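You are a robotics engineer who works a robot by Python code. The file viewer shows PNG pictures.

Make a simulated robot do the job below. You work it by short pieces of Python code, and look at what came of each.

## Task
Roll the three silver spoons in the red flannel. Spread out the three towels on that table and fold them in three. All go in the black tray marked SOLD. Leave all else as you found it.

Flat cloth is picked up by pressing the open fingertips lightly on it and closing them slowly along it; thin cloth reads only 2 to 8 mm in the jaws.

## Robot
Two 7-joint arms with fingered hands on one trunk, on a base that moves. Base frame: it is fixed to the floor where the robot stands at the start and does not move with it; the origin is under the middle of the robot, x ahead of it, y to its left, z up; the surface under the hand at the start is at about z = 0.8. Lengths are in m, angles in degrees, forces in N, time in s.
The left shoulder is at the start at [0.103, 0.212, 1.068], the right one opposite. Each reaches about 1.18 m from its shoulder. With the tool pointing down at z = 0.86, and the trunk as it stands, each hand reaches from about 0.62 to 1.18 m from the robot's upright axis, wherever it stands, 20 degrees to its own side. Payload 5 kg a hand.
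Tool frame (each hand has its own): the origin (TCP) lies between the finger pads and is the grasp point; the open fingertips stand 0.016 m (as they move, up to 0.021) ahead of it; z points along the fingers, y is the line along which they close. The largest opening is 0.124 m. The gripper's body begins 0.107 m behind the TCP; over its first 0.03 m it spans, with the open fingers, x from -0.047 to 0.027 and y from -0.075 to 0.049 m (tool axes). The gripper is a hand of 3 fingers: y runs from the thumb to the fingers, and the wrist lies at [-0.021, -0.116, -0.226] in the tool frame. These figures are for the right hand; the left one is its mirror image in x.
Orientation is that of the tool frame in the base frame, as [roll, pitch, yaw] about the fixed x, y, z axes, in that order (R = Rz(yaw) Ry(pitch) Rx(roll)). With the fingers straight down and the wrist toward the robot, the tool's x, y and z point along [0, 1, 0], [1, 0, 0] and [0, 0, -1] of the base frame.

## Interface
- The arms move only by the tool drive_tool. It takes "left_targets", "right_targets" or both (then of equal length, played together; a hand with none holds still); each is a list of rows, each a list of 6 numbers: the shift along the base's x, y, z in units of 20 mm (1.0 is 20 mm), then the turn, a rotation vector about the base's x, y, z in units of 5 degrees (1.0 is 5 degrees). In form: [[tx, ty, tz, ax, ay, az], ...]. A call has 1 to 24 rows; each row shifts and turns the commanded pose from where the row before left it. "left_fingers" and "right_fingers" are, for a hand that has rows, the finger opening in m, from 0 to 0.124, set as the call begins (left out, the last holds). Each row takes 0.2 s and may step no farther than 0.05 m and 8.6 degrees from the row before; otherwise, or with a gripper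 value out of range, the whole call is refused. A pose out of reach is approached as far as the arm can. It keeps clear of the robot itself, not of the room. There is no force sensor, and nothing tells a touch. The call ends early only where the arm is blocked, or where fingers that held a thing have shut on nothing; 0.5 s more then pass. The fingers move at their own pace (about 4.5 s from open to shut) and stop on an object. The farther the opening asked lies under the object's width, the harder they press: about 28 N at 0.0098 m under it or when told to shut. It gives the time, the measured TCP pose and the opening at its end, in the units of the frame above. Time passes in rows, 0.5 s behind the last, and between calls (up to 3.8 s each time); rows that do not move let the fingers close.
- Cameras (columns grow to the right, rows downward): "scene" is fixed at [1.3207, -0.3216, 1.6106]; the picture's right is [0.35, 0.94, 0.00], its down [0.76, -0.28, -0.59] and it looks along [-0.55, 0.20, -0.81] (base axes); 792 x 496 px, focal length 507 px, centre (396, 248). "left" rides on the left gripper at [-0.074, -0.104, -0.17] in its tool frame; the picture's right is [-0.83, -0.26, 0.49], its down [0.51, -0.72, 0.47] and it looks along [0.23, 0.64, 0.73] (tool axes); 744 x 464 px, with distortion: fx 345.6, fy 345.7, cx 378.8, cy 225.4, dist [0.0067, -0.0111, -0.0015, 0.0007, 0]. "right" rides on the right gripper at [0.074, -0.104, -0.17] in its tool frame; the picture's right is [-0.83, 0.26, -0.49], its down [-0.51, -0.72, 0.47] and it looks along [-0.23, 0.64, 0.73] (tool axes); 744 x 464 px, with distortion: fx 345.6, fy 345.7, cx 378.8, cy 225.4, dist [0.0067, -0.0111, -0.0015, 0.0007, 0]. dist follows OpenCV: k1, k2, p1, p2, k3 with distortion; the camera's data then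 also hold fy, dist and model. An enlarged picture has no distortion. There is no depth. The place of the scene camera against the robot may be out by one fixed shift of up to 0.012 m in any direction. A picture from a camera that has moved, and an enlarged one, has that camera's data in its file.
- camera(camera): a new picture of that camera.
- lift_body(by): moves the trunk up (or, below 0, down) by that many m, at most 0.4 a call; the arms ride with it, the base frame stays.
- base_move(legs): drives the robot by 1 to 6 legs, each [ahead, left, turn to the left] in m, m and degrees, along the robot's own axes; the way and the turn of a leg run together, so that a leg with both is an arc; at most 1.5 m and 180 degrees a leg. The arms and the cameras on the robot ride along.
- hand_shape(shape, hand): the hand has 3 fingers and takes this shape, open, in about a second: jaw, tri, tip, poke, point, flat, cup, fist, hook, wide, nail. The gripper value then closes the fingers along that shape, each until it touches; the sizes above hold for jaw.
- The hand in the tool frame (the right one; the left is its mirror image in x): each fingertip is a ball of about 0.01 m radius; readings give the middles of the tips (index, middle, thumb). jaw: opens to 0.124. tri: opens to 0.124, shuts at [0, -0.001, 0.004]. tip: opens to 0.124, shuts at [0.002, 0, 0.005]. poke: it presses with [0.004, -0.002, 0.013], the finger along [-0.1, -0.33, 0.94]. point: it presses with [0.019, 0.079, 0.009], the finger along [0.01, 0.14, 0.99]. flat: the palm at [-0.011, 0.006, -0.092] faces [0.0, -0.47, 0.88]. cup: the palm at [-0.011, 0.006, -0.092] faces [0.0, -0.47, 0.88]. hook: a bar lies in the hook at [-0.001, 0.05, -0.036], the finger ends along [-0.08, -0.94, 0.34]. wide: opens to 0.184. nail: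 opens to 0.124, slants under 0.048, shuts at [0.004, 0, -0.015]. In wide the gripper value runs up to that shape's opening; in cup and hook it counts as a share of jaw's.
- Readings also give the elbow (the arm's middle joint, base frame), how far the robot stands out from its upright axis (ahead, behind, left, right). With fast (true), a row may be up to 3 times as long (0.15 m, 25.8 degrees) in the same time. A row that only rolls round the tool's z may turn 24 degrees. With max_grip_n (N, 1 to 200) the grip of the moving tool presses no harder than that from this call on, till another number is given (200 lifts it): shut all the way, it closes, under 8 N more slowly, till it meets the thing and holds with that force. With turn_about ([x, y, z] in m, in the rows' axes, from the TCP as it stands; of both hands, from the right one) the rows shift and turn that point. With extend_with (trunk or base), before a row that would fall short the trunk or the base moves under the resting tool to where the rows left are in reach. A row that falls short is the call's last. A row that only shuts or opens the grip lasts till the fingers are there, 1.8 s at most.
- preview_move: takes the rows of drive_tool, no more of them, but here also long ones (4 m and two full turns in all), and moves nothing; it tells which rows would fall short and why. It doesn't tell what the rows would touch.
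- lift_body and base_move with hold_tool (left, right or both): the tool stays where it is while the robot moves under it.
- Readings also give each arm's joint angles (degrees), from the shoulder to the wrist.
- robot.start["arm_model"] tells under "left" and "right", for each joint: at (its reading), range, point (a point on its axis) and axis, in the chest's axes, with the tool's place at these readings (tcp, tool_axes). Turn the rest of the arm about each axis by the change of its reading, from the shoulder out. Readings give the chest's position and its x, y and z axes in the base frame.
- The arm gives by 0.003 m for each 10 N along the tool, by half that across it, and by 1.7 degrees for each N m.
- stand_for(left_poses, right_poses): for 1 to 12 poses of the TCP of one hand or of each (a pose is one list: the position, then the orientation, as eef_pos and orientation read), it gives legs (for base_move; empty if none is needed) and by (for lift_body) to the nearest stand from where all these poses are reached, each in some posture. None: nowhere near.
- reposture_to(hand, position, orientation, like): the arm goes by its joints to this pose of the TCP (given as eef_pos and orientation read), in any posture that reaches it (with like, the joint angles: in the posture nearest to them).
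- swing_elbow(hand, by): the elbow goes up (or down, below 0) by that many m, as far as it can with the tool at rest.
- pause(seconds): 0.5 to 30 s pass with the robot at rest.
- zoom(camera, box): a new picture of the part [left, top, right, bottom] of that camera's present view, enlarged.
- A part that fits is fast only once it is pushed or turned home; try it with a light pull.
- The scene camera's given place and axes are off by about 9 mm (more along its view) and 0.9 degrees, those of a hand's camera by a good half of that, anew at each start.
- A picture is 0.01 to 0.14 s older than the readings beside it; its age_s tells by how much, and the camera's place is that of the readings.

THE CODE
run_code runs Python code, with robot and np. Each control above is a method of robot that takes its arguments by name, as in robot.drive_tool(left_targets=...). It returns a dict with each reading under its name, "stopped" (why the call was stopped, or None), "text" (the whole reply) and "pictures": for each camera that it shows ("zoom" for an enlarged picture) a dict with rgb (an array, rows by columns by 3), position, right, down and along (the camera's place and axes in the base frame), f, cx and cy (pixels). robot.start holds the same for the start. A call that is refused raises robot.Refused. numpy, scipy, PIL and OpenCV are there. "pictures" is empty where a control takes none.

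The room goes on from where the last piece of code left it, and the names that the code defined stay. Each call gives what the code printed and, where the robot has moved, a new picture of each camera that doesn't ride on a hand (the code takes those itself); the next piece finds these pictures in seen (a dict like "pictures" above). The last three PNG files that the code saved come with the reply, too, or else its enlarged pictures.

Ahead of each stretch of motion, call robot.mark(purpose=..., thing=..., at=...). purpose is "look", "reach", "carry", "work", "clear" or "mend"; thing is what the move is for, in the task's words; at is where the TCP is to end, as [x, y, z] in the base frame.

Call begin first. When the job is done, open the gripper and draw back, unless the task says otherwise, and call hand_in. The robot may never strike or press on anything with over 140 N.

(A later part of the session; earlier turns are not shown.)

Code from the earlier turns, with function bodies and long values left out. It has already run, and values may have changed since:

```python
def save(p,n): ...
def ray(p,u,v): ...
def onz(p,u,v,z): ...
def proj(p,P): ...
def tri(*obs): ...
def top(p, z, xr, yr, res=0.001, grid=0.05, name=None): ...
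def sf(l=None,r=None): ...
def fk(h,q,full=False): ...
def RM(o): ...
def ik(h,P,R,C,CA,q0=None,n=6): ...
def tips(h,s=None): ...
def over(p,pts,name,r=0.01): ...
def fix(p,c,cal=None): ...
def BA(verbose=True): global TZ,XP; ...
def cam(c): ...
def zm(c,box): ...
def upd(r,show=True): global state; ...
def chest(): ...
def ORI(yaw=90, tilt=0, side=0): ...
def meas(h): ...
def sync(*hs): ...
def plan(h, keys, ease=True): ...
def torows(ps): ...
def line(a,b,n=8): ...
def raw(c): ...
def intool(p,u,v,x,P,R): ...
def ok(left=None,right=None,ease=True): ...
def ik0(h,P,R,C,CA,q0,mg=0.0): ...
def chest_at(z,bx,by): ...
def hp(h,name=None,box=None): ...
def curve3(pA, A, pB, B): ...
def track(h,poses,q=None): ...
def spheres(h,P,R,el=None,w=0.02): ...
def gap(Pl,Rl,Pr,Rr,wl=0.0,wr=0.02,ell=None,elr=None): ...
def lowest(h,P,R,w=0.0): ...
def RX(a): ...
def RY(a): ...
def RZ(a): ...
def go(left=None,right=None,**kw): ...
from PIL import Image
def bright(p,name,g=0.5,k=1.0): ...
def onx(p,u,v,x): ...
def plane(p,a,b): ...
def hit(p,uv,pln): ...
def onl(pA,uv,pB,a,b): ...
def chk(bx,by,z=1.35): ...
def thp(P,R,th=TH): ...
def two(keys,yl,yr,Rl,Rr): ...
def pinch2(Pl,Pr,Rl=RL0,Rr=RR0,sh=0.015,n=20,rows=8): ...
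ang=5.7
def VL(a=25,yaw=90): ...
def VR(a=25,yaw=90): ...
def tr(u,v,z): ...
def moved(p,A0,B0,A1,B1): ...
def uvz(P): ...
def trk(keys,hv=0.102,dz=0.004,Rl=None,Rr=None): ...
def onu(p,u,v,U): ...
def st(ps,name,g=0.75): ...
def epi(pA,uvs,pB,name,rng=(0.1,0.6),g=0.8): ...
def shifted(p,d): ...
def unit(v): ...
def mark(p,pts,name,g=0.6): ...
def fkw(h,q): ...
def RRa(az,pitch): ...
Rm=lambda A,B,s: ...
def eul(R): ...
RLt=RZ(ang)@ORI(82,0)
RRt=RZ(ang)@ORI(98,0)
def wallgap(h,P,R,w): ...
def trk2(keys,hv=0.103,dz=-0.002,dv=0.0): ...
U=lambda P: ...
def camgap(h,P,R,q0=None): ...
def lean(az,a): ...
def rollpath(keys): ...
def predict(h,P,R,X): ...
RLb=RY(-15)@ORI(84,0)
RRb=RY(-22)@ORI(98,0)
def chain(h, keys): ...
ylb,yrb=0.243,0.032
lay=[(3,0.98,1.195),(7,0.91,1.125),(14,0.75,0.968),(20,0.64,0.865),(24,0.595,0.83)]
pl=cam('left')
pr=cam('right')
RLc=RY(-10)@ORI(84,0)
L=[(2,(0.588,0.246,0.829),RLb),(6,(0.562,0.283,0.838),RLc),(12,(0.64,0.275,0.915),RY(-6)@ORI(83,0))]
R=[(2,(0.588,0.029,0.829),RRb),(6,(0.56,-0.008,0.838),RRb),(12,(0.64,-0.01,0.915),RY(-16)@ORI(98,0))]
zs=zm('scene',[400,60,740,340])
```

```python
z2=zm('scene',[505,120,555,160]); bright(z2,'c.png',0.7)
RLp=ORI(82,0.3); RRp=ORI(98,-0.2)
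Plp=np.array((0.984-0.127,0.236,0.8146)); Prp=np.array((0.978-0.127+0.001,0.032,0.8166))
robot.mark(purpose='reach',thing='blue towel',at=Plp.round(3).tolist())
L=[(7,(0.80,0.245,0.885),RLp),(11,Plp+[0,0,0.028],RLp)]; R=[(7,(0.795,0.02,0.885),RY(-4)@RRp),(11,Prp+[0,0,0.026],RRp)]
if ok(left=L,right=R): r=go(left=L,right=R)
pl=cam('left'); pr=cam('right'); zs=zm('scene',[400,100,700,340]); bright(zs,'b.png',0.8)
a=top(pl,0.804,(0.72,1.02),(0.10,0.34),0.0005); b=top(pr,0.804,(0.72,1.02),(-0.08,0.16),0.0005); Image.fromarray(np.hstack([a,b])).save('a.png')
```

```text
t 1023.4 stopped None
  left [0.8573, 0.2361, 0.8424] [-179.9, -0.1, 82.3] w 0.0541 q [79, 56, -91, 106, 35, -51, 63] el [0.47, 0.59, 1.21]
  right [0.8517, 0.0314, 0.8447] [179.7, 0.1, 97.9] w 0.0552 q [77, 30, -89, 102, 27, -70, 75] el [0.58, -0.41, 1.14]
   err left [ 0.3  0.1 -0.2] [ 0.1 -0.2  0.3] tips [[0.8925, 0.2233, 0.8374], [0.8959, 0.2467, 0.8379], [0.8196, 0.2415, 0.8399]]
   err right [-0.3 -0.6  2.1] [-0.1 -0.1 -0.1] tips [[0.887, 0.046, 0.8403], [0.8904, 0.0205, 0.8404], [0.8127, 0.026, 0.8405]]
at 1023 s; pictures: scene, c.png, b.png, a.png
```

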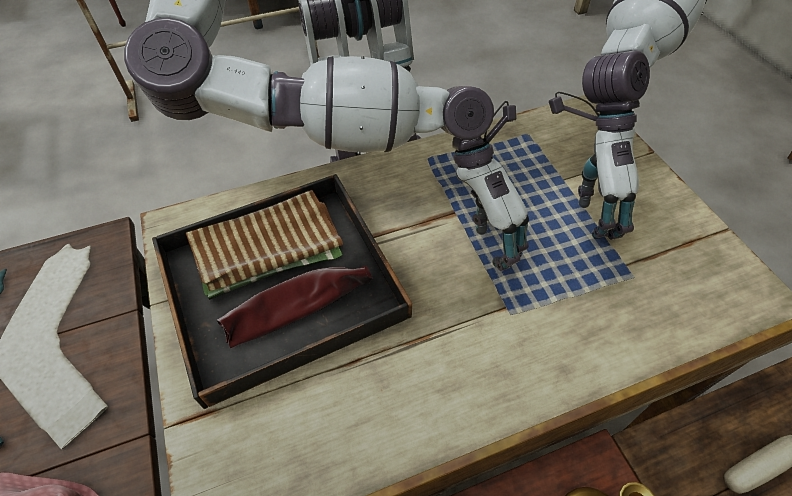

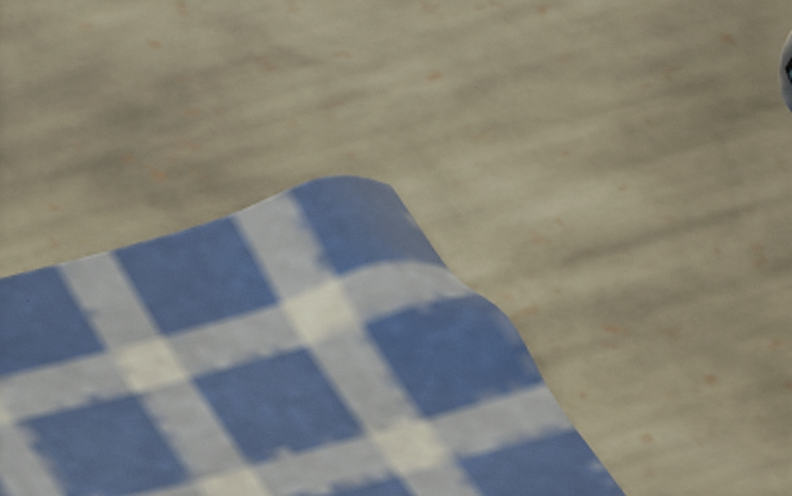

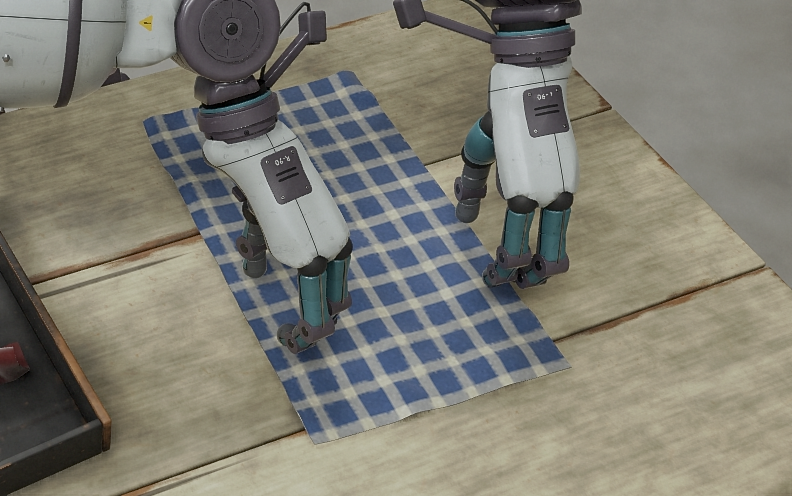

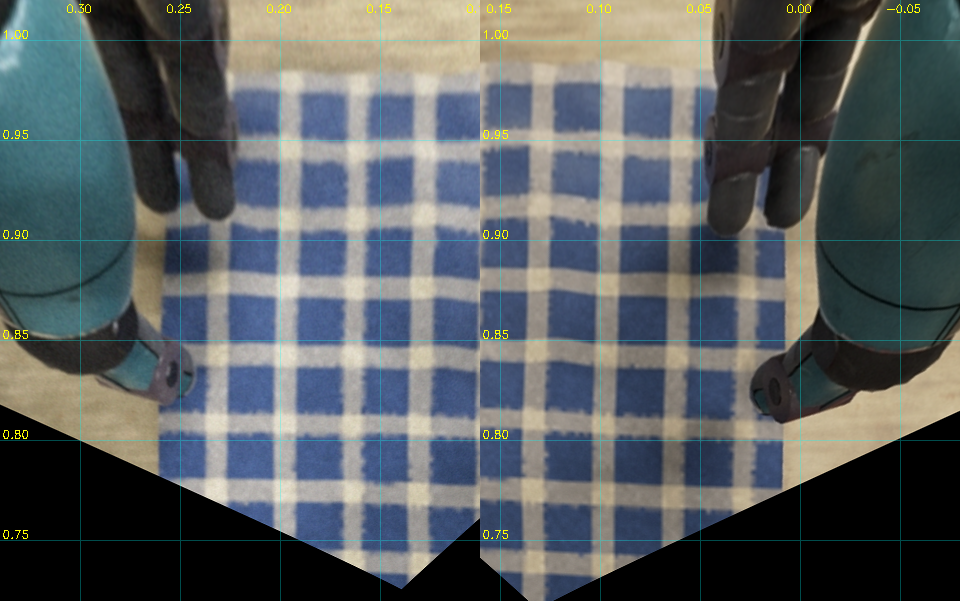

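```python
Plp=np.array((0.8565,0.235,0.8144)); Prp=np.array((0.856,0.0315,0.8160))
r=go(left=[(4,Plp,RLp)],right=[(4,Prp,RRp)])
```

```text
t 1024.5 stopped None
  left [0.8566, 0.235, 0.8155] [179.9, -0.1, 82.3] w 0.0543 q [76, 54, -91, 104, 32, -49, 64] el [0.47, 0.58, 1.2]
  right [0.8548, 0.0311, 0.8205] [179.7, 0.1, 97.9] w 0.0557 q [76, 29, -90, 99, 26, -67, 75] el [0.58, -0.41, 1.13]
   err left [0.1 0.  1.1] [ 0.  -0.4  0.3] tips [[0.8918, 0.2222, 0.8106], [0.8959, 0.2462, 0.8123], [0.8189, 0.2404, 0.8128]]
   err right [-1.2 -0.4  4.5] [-0.1 -0.1 -0.1] tips [[0.8901, 0.0457, 0.8161], [0.8935, 0.0202, 0.8162], [0.8158, 0.0257, 0.8163]]
at 1025 s; pictures: scene
```

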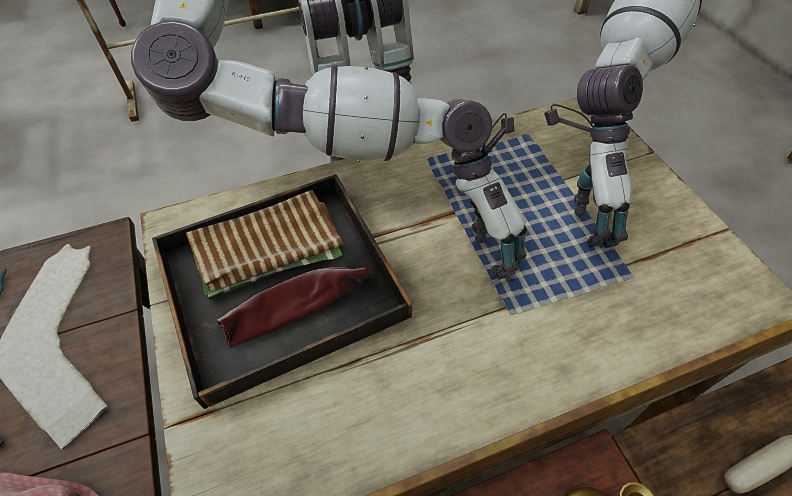

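```python
r=go(left=[(2,Plp+[0,0,-0.0004],RLp)],right=[(2,None,None)],lf=0.024,rf=0.024,max_grip_n=20)
zs=zm('scene',[400,100,700,340]); bright(zs,'a.png',0.7); pl=cam('left'); pr=cam('right'); st([pl,pr],'b.png'); top(zs,0.804,(0.54,1.02),(-0.05,0.31),0.0007,name='c.png')
```

```text
t 1026.7 stopped None
  left [0.8567, 0.2348, 0.8152] [180.0, -0.1, 82.3] w 0.0161 q [76, 54, -91, 104, 32, -49, 64] el [0.47, 0.58, 1.2]
  right [0.8549, 0.0311, 0.8202] [179.6, 0.1, 97.9] w 0.0167 q [76, 29, -90, 99, 26, -67, 75] el [0.58, -0.41, 1.13]
   err left [ 0.2 -0.2  1.2] [ 0.1 -0.3  0.3] tips [[0.8701, 0.2246, 0.8108], [0.8756, 0.2484, 0.811], [0.8407, 0.2374, 0.8133]]
   err right [-1.1 -0.4  4.2] [-0.1 -0.2 -0.1] tips [[0.8677, 0.0415, 0.8163], [0.8751, 0.0181, 0.8157], [0.838, 0.0292, 0.8173]]
at 1027 s; pictures: scene, a.png, b.png, c.png
```

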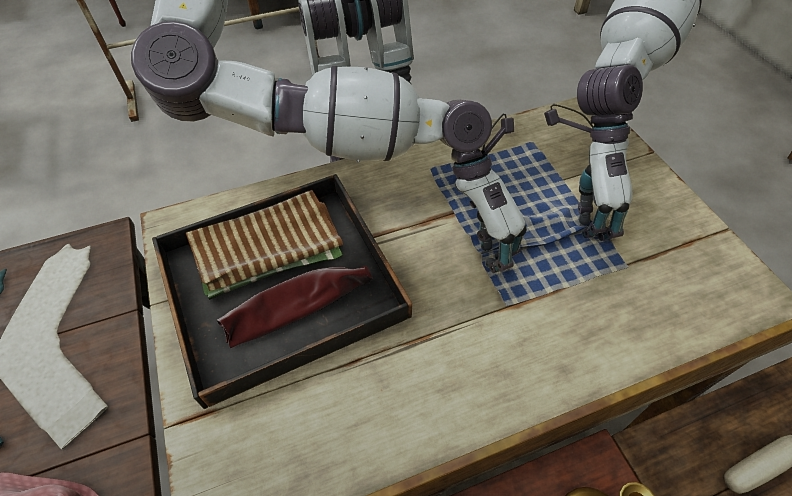

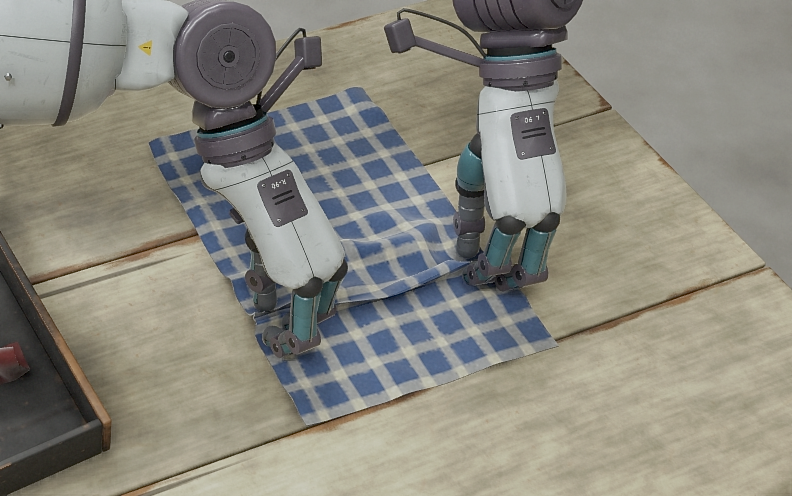

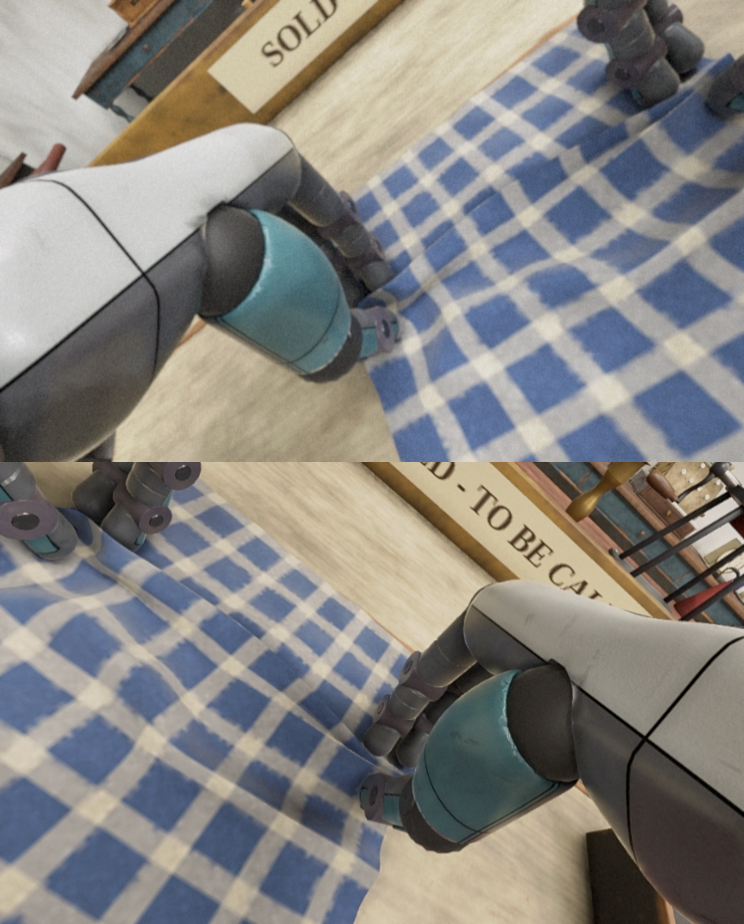

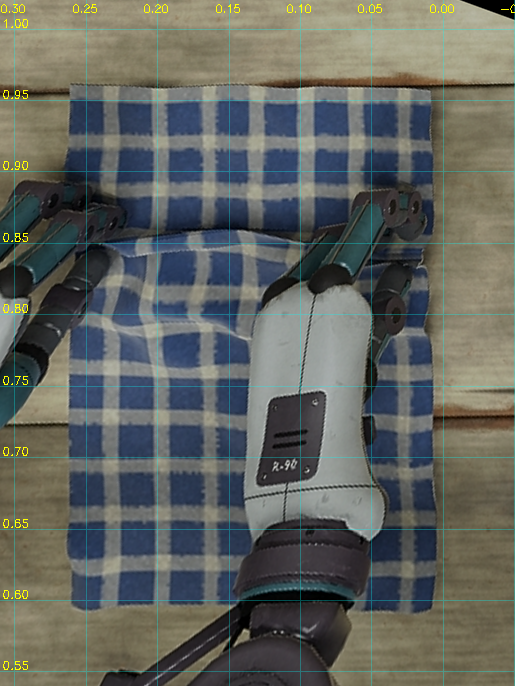

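```python
zl=zm('left',[520,20,744,200]); zr=zm('right',[0,20,230,200]); z2=zm('scene',[465,225,600,285]); bright(zl,'a.png',0.7); bright(zr,'b.png',0.7); bright(z2,'c.png',0.7)
```

```text
at 1027 s; pictures: a.png, b.png, c.png
```

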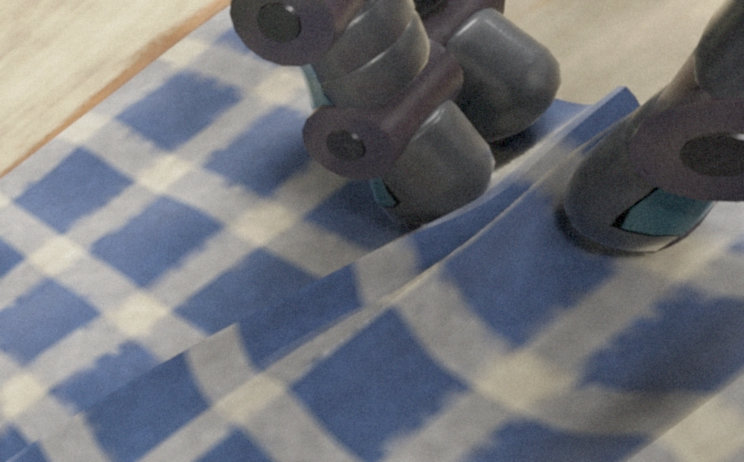

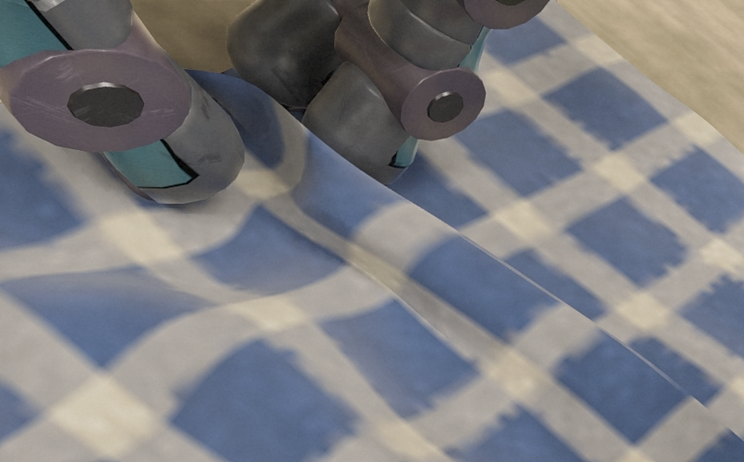

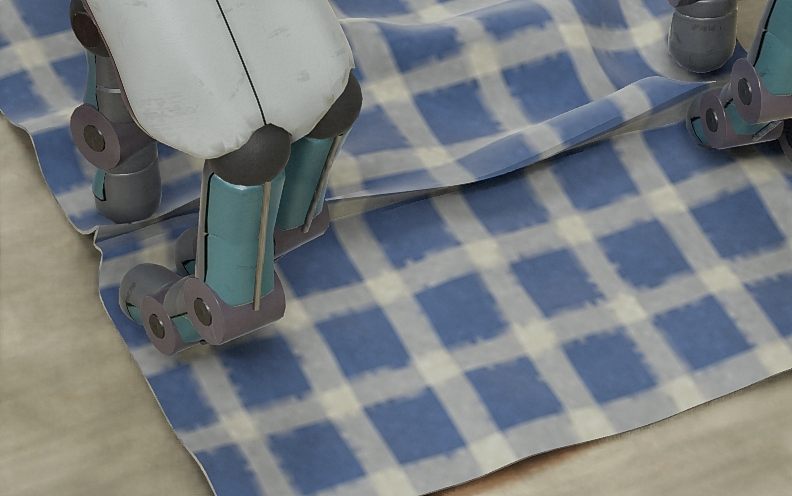

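```python
r=go(left=[(4,None,None)],right=[(4,None,None)],lf=0.0,rf=0.0,max_grip_n=20)
RLp=ORI(82,0); RRp=ORI(98,0)
robot.mark(purpose='work',thing='blue towel',at=[0.82,0.14,1.15])
L=[(3,(0.856,0.235,0.86),RLp),(8,(0.83,0.222,1.02),RLp),(13,(0.82,0.14,1.15),RZ(2)@RLp)]
R=[(3,(0.855,0.0315,0.859),RRp),(8,(0.829,0.0185,1.018),RY(-3)@RRp),(13,(0.826,-0.0635,1.148),RZ(2)@RY(-6)@RRp)]
track('right',[(np.array(P),R_) for n,P,R_ in R])
if ok(left=L,right=R): r=go(left=L,right=R)
```

```text
t 1028.3 stopped None
  left [0.8561, 0.2342, 0.8148] [180.0, 0.0, 82.2] w 0.0075 q [76, 54, -91, 104, 32, -49, 64] el [0.47, 0.58, 1.2]
  right [0.8549, 0.0312, 0.82] [179.6, 0.1, 97.9] w 0.0057 q [76, 29, -90, 99, 26, -67, 75] el [0.58, -0.41, 1.13]
   err left [-0.4 -0.8  0.8] [-0.  -0.3  0.2] tips [[0.8648, 0.224, 0.8112], [0.8683, 0.2478, 0.8122], [0.8477, 0.2347, 0.8126]]
   err right [-1.1 -0.3  4. ] [-0.1 -0.2 -0.1] tips [[0.8632, 0.0407, 0.816], [0.8645, 0.0169, 0.8176], [0.8464, 0.0295, 0.8181]]
right [0.855 0.032 0.859] 0.0 [ 78  30 -89 102  29 -70  74] [ 0.59 -0.41  1.15]
right [0.829 0.018 1.018] 0.0 [ 87  34 -83 116  37 -81  74] [ 0.6  -0.45  1.22]
right [ 0.826 -0.064  1.148] 0.0 [ 95  45 -76 123  48 -82  66] [ 0.56 -0.52  1.29]
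t 1032.4 stopped None
  left [0.82, 0.1393, 1.1503] [-180.0, -0.2, 83.9] w 0.0055 q [100, 52, -81, 122, 58, -80, 65] el [0.52, 0.57, 1.33]
  right [0.8243, -0.0639, 1.1509] [174.2, 0.9, 99.7] w 0.0031 q [95, 45, -76, 123, 48, -83, 66] el [0.56, -0.52, 1.29]
   err left [ 0.  -0.7  0.3] [ 0.2 -0.  -0.1] tips [[0.8283, 0.1293, 1.1462], [0.8286, 0.1548, 1.148], [0.8116, 0.1396, 1.1481]]
   err right [-1.7 -0.4  2.9] [-0.1  0.1 -0.3] tips [[0.8322, -0.0533, 1.1464], [0.8341, -0.0786, 1.1485], [0.816, -0.0659, 1.1482]]
at 1032 s; pictures: scene
```

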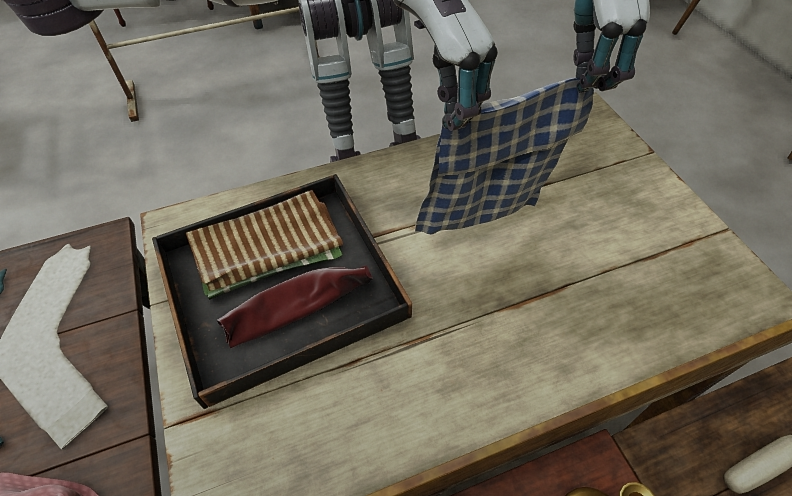

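```python
zs=zm('scene',[380,20,660,300]); pr=cam('right'); pl=cam('left'); bright(zs,'a.png',0.8); st([pl,pr],'b.png')
```

```text
at 1033 s; pictures: a.png, b.png
```

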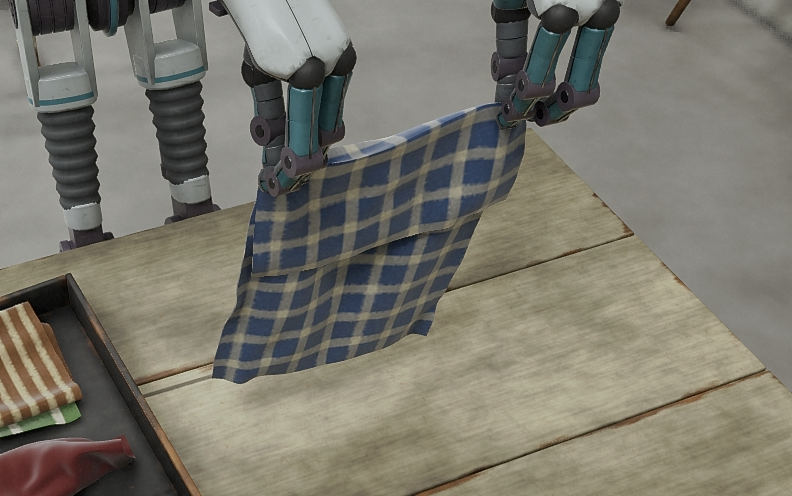

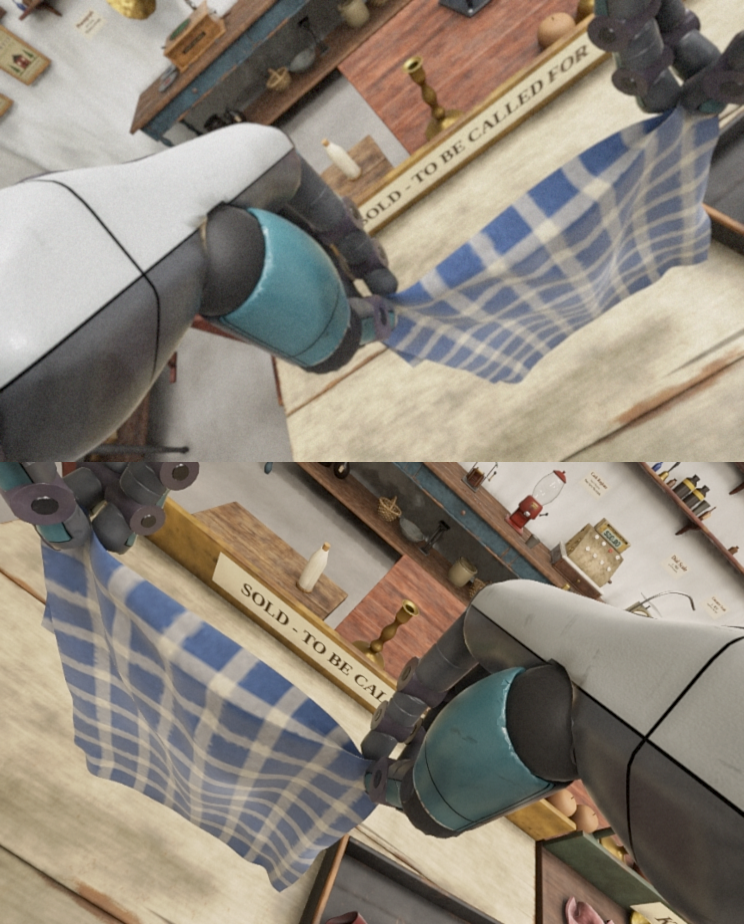

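```python
print('longR',tri((zs,212,377),(pr,279,430),(pl,706,262)))
print('longL',tri((zs,428,334),(pr,93,311)),tri((zs,428,334),(pl,492,381)))
print('shortL',tri((pl,411,364),(pr,44,168)), tri((zs,510,196),(pl,411,364)))
print('shortR',onx(zs,252,274,0.835))
z2=zm('scene',[170,170,420,370]); bright(z2,'b.png',0.8)
```

```text
longR (array([ 0.808 , -0.1079,  0.887 ]), [0.0007, 0.0002, 0.0007])
longL (array([0.8118, 0.1307, 0.8584]), [0.0079, 0.0079]) (array([0.8184, 0.1399, 0.8651]), [0.0047, 0.0047])
shortL (array([0.8189, 0.1693, 1.0416]), [0.0015, 0.0015]) (array([0.8201, 0.1701, 1.0461]), [0.0024, 0.0024])
shortR [ 0.835 -0.087  1.052]
at 1035 s; pictures: b.png
```

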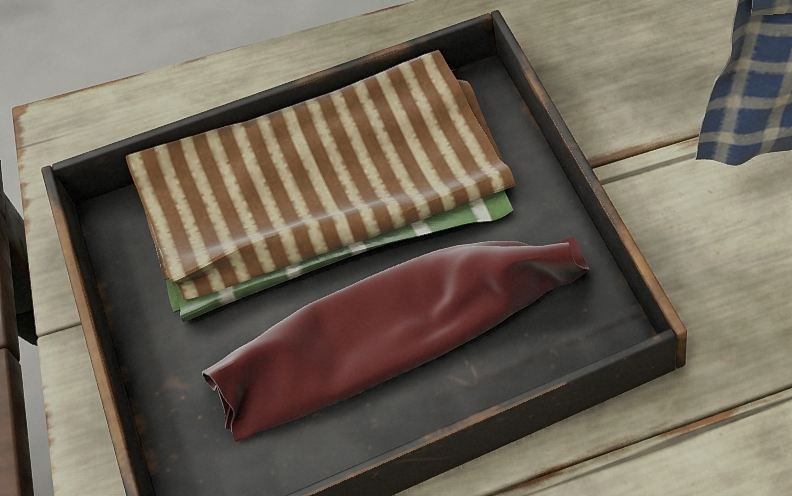

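```python
S=0.830
keysall=[(11,0.055,1.155,0,-5),(15,0.05,1.125,0,-5),(18,0.04,S+0.272,0,-5),(30,-0.08,S+0.16,0,-3),(36,-0.088,S+0.103,0,0),(44,0.0,S+0.06,18,18),(50,0.032,S+0.04,28,28)]
L,R=trk2(keysall,hv=0.1035,dz=-0.002)
print([camgap('left',P,R_,[100,0,-105,105,50,-85,110]) for n,P,R_ in L]); print([camgap('right',P,R_,[50,80,-45,115,68,-45,20]) for n,P,R_ in R])
L,R=trk2(keysall[:2],hv=0.1035,dz=-0.002)
L=[(6,(0.785,-0.10,1.16),RZ(4)@RLp)]+L; R=[(6,(0.80,-0.305,1.158),RZ(4)@RY(-6)@RRp)]+R
robot.mark(purpose='carry',thing='blue towel',at=L[-1][1].round(3).tolist())
if ok(left=L,right=R): r=go(left=L,right=R)
```

```text
[(0.105, -89), (0.105, -89), (0.105, -88), (0.105, -94), (0.105, -92), (0.105, -76), (0.105, -73)]
[(0.105, -53), (0.105, -49), (0.105, -45), (0.105, -25), (0.105, -24), (0.105, -57), (0.104, -71)]
t 1038.0 stopped None
  left [0.7535, -0.2591, 1.1245] [-180.0, 0.1, 87.8] w 0.0055 q [102, 3, -86, 104, 51, -98, 94] el [0.68, 0.21, 1.32]
  right [0.7735, -0.4642, 1.1249] [175.0, 0.8, 103.6] w 0.0031 q [88, 90, -74, 117, 77, -49, 18] el [0.24, -0.69, 1.34]
   err left [ 0.  -1.2 -0.5] [-0.1  0.   0.1] tips [[0.7624, -0.2686, 1.1204], [0.761, -0.2431, 1.1221], [0.7451, -0.2594, 1.1223]]
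   err right [-0.5 -0.3  1.9] [-0.1 -0.1 -0.1] tips [[0.7799, -0.4532, 1.1213], [0.7843, -0.4782, 1.1223], [0.7654, -0.4667, 1.1224]]
at 1038 s; pictures: scene
```

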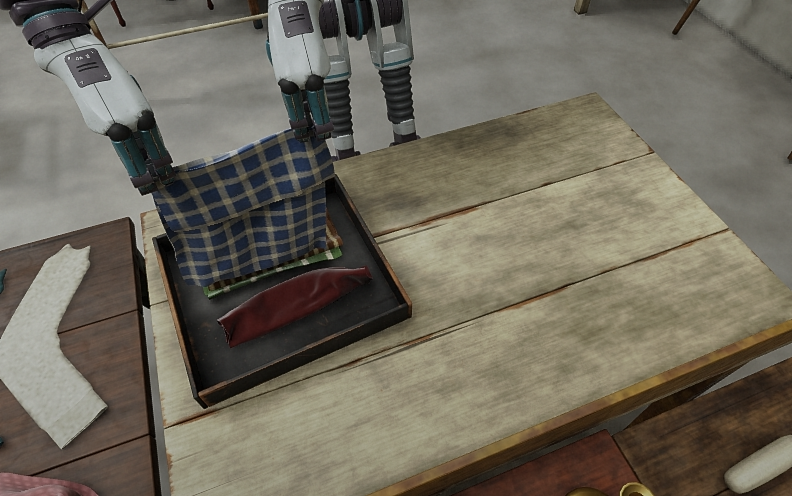

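```python
zs=zm('scene',[130,60,430,330]); pr=cam('right'); pl=cam('left'); bright(zs,'a.png',0.8); st([pl,pr],'b.png')
```

```text
at 1039 s; pictures: a.png, b.png
```

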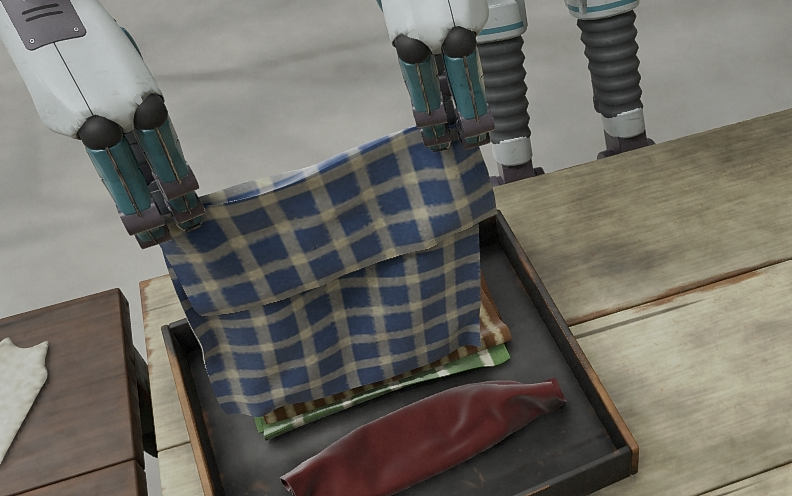

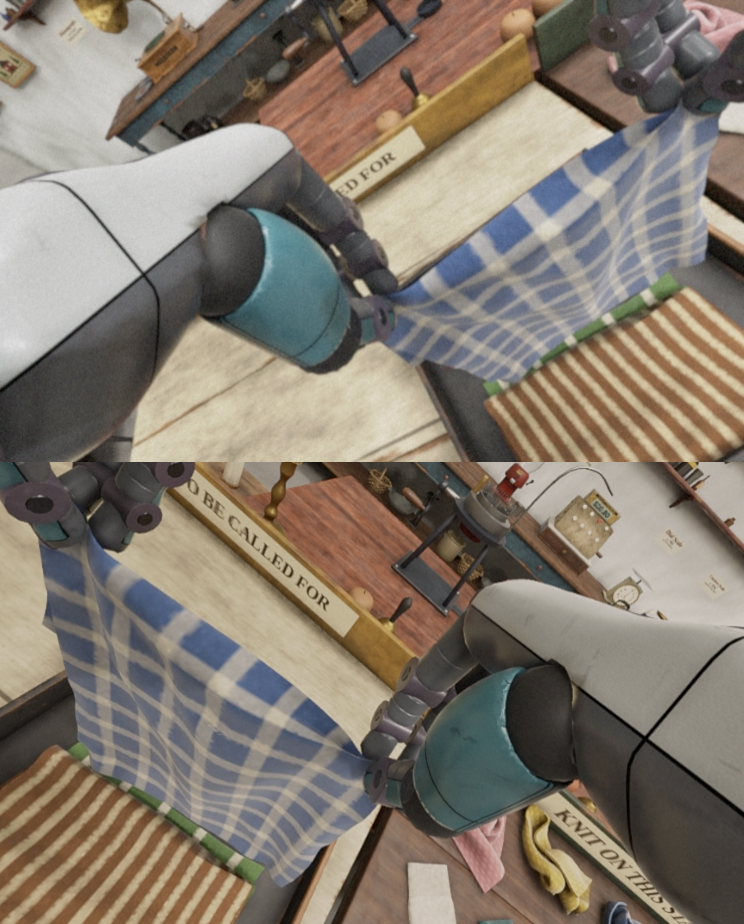

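```python
zl=zm('left',[400,170,744,420]); zr=zm('right',[0,130,380,464]); z2=zm('scene',[170,190,370,320]); bright(zl,'a.png',0.7); bright(zr,'b.png',0.7); bright(z2,'c.png',0.7)
for a in [tri((zs,222,410),(pr,279,426),(pl,704,262)),tri((zs,479,345),(pr,88,305)),tri((zs,479,345),(pl,490,380)),tri((pl,411,364),(pr,44,166),(zs,496,210))]: print(U(a[0]),a[1])
```

```text
[ 0.031 -0.145  0.865] [0.004, 0.0014, 0.0027]
[0.039 0.096 0.83 ] [0.0026, 0.0026]
[0.051 0.101 0.848] [0.0053, 0.0053]
[0.05  0.132 1.019] [0.0014, 0.0021, 0.0028]
at 1039 s; pictures: a.png, b.png, c.png
```

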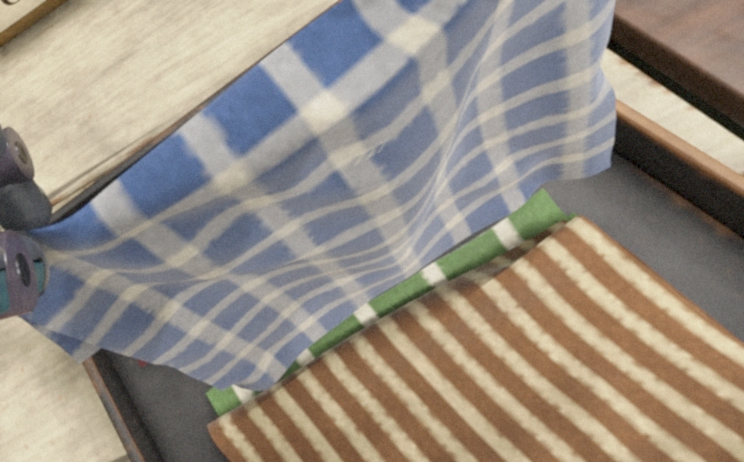

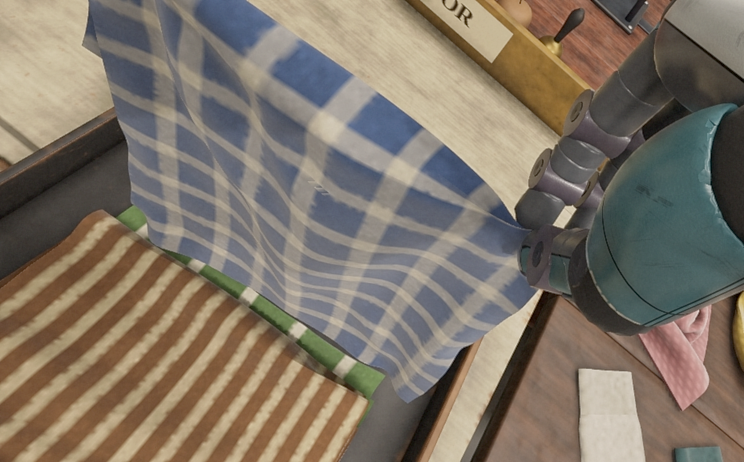

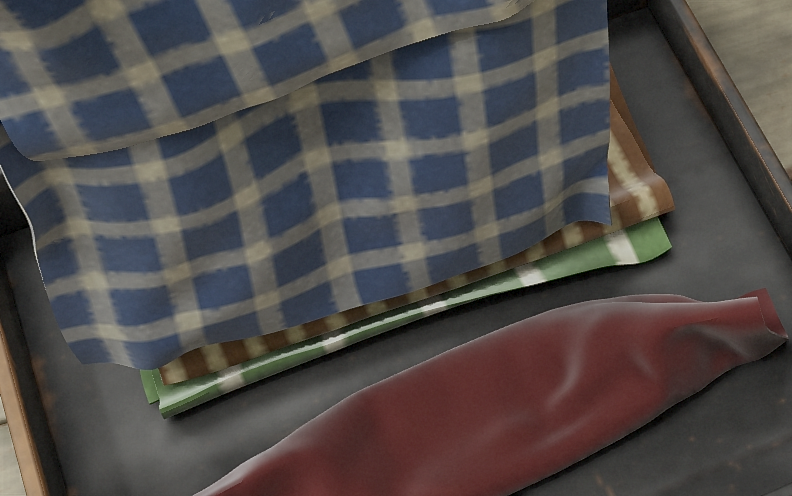

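```python
def trk3(keys,hv=0.1035,dz=-0.002,dv=0.003):
    L=[];R=[]
    for n,u,h,al,ar,ou,oz in keys:
        Q=lambda a: RZ(ang)@RY(a)@RZ(-ang)
        L.append((n,tr(u+0.001+ou,hv+dv,S+h+oz),Q(al)@RLt)); R.append((n,tr(u+0.001-ou,-hv+dv,S+h+dz-oz),Q(ar)@RRt))
    return L,R
S=0.830
L,R=trk3([(4,0.052,0.29,0,-5,-0.002,0.007),(7,0.044,0.272,0,-5,-0.002,0.007),(10,0.02,0.252,0,-4,-0.002,0.007),(19,-0.08,0.163,2,-2,-0.002,0.007),(22,-0.089,0.148,3,0,-0.001,0.007)])
robot.mark(purpose='work',thing='blue towel',at=L[-1][1].round(3).tolist())
if ok(left=L,right=R): r=go(left=L,right=R)
zs=zm('scene',[150,130,400,330]); zl=zm('left',[400,120,744,464]); zr=zm('right',[0,100,380,464]); bright(zs,'a.png',0.8); st([zl,zr],'b.png')
```

```text
t 1043.7 stopped None
  left [0.6134, -0.27, 0.9846] [-177.0, 0.2, 87.8] w 0.0055 q [91, -1, -97, 113, 43, -102, 110] el [0.66, 0.17, 1.23]
  right [0.6356, -0.4747, 0.9716] [179.6, 0.0, 103.6] w 0.0031 q [78, 101, -88, 127, 62, -32, 26] el [0.15, -0.69, 1.37]
   err left [-0.5 -1.1 -0.4] [0.2 0.  0.1] tips [[0.6221, -0.2795, 0.9801], [0.6208, -0.254, 0.9818], [0.6049, -0.2703, 0.9828]]
   err right [-0.8 -0.1  2.6] [ 0.1 -0.4 -0.1] tips [[0.6417, -0.4638, 0.9675], [0.6461, -0.4887, 0.9682], [0.6273, -0.4772, 0.9697]]
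at 1044 s; pictures: scene, a.png, b.png
```

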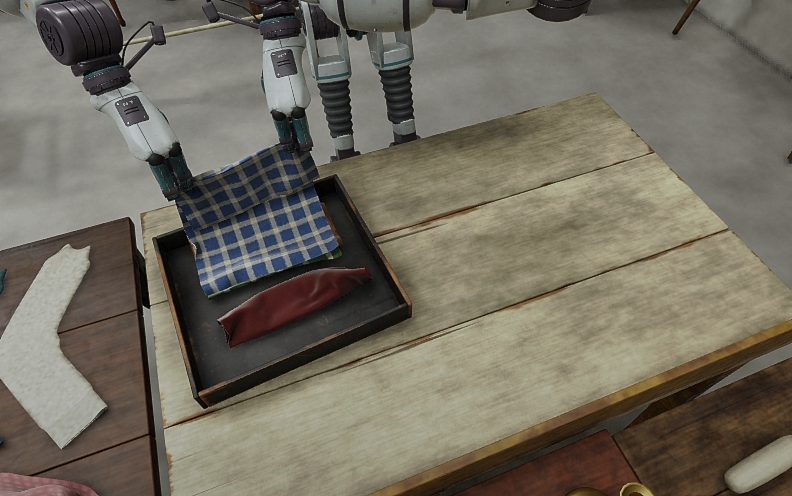

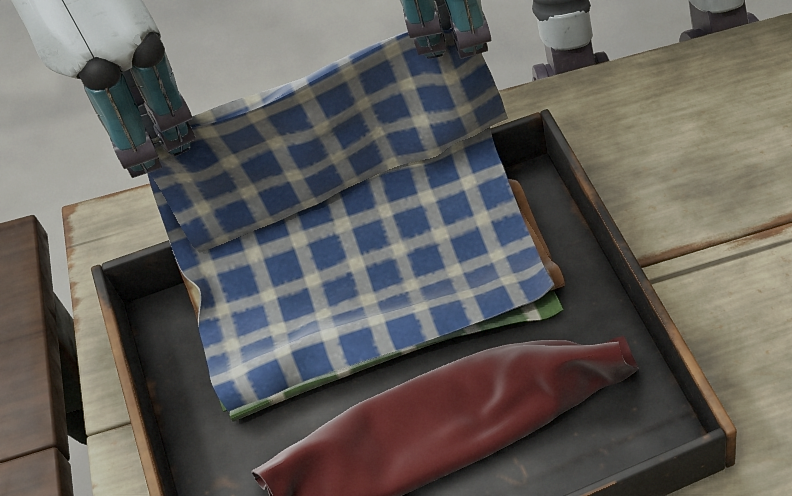

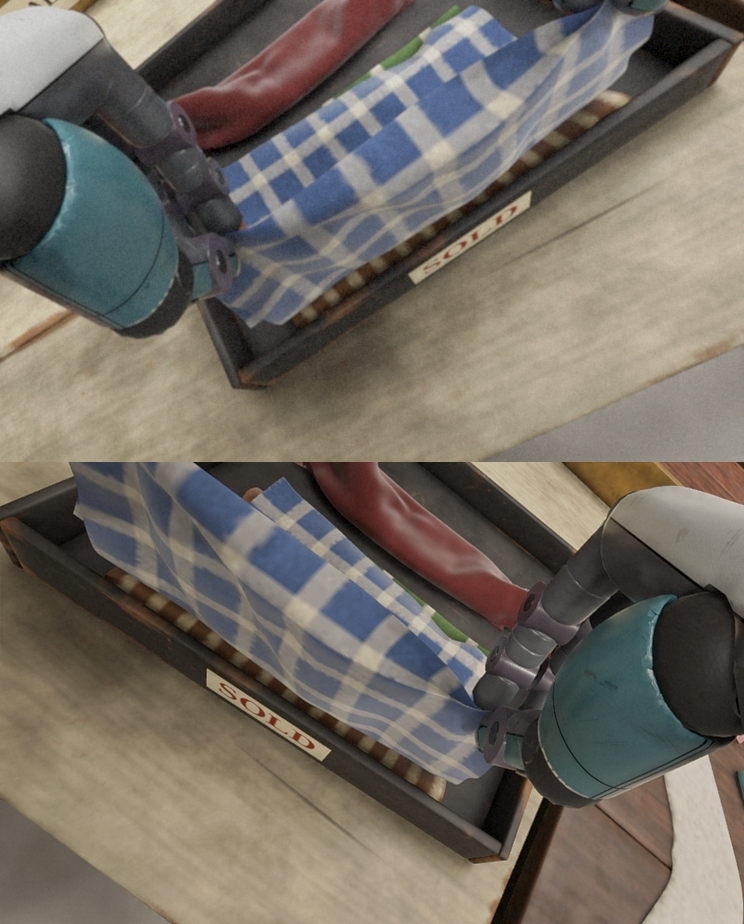

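```python
L,R=trk3([(3,-0.096,0.125,4,2,0,0.006),(6,-0.091,0.101,5,3,0.001,0.005),(11,-0.045,0.081,11,10,0.004,0.004),(16,0.0,0.06,20,20,0.006,0.002)],dv=0.0)
robot.mark(purpose='work',thing='blue towel',at=tr(0.04,0.1035,S+0.04).round(3).tolist())
if ok(left=L,right=R): r=go(left=L,right=R)
zs=zm('scene',[150,130,400,330]); zl=zm('left',[300,120,744,464]); zr=zm('right',[0,100,440,464]); bright(zs,'a.png',0.8); st([zl,zr],'b.png')
```

```text
t 1047.7 stopped None
  left [0.7095, -0.2631, 0.8917] [-160.4, 2.6, 88.2] w 0.0053 q [86, 4, -95, 94, 53, -83, 92] el [0.65, 0.21, 1.19]
  right [0.7171, -0.4695, 0.8889] [-160.6, -2.5, 103.2] w 0.0031 q [78, 80, -85, 106, 76, -53, 16] el [0.31, -0.67, 1.29]
   err left [-0.2 -0.8 -0.3] [ 0.1 -0.2  0. ] tips [[0.7166, -0.2727, 0.8851], [0.7157, -0.2472, 0.8864], [0.7009, -0.2624, 0.8927]]
   err right [-1.2 -0.   2.9] [-0.1 -0.5 -0. ] tips [[0.7208, -0.4591, 0.882], [0.726, -0.4837, 0.8827], [0.7099, -0.4713, 0.8898]]
at 1048 s; pictures: scene, a.png, b.png
```

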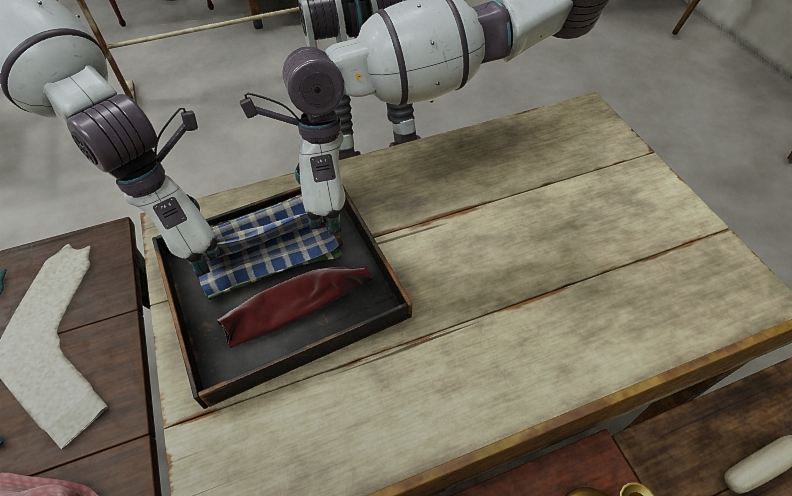

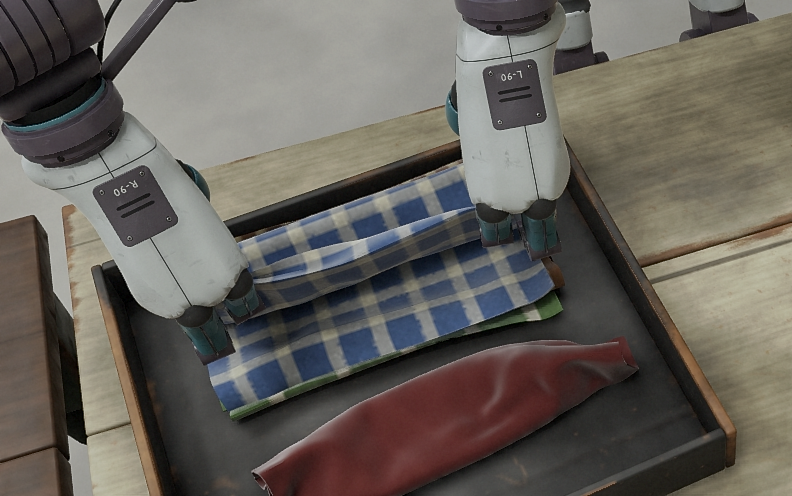

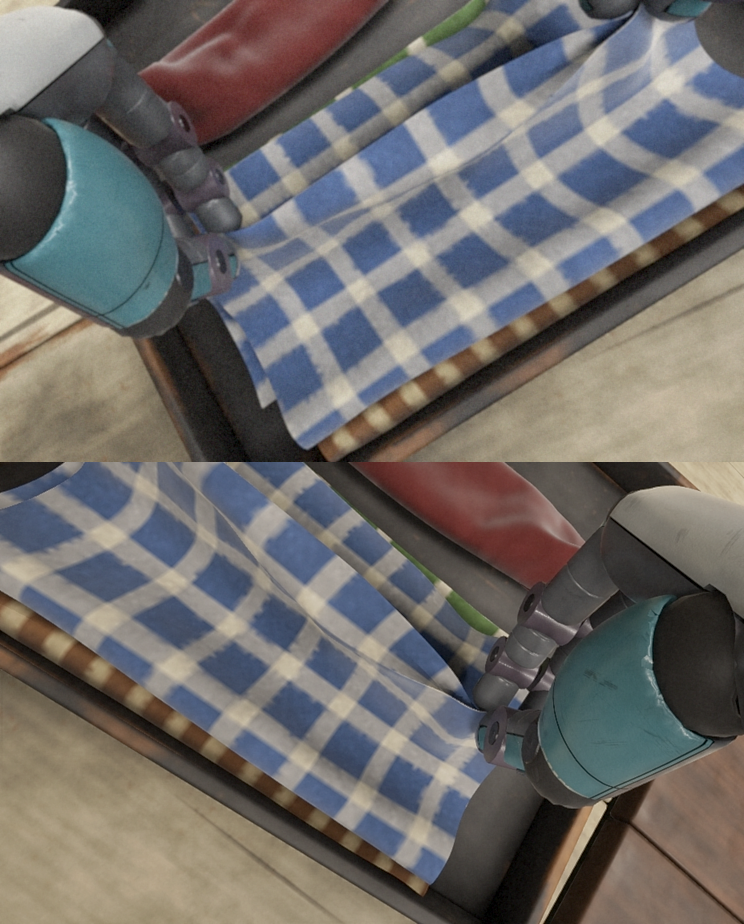

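```python
L,R=trk3([(3,0.022,0.045,26,26,0.006,0.001),(6,0.036,0.037,29,29,0.006,0.0)],dv=-0.002,hv=0.1045)
print([lowest('left',P,R_,0.02) for n,P,R_ in L])
if ok(left=L,right=R): r=go(left=L,right=R)
zs=zm('scene',[150,150,400,350]); zl=zm('left',[300,120,744,464]); zr=zm('right',[0,100,440,464]); bright(zs,'a.png',0.8); st([zl,zr],'b.png')
```

```text
[np.float64(0.851), np.float64(0.841)]
t 1049.2 stopped None
  left [0.7452, -0.261, 0.8658] [-151.4, 4.0, 88.6] w 0.0053 q [83, 3, -91, 83, 62, -80, 81] el [0.65, 0.2, 1.17]
  right [0.754, -0.4693, 0.8673] [-151.3, -3.6, 102.6] w 0.0031 q [81, 71, -88, 94, 82, -62, 12] el [0.38, -0.65, 1.27]
   err left [-0.4 -1.3 -1.2] [-0.1 -0.2 -0.1] tips [[0.7512, -0.2708, 0.8584], [0.7505, -0.2452, 0.8593], [0.7368, -0.2602, 0.8682]]
   err right [-0.4 -0.4  2.3] [-0.2 -0.1 -0.1] tips [[0.7566, -0.459, 0.8597], [0.7617, -0.4836, 0.86], [0.7471, -0.4711, 0.8694]]
at 1049 s; pictures: scene, a.png, b.png
```

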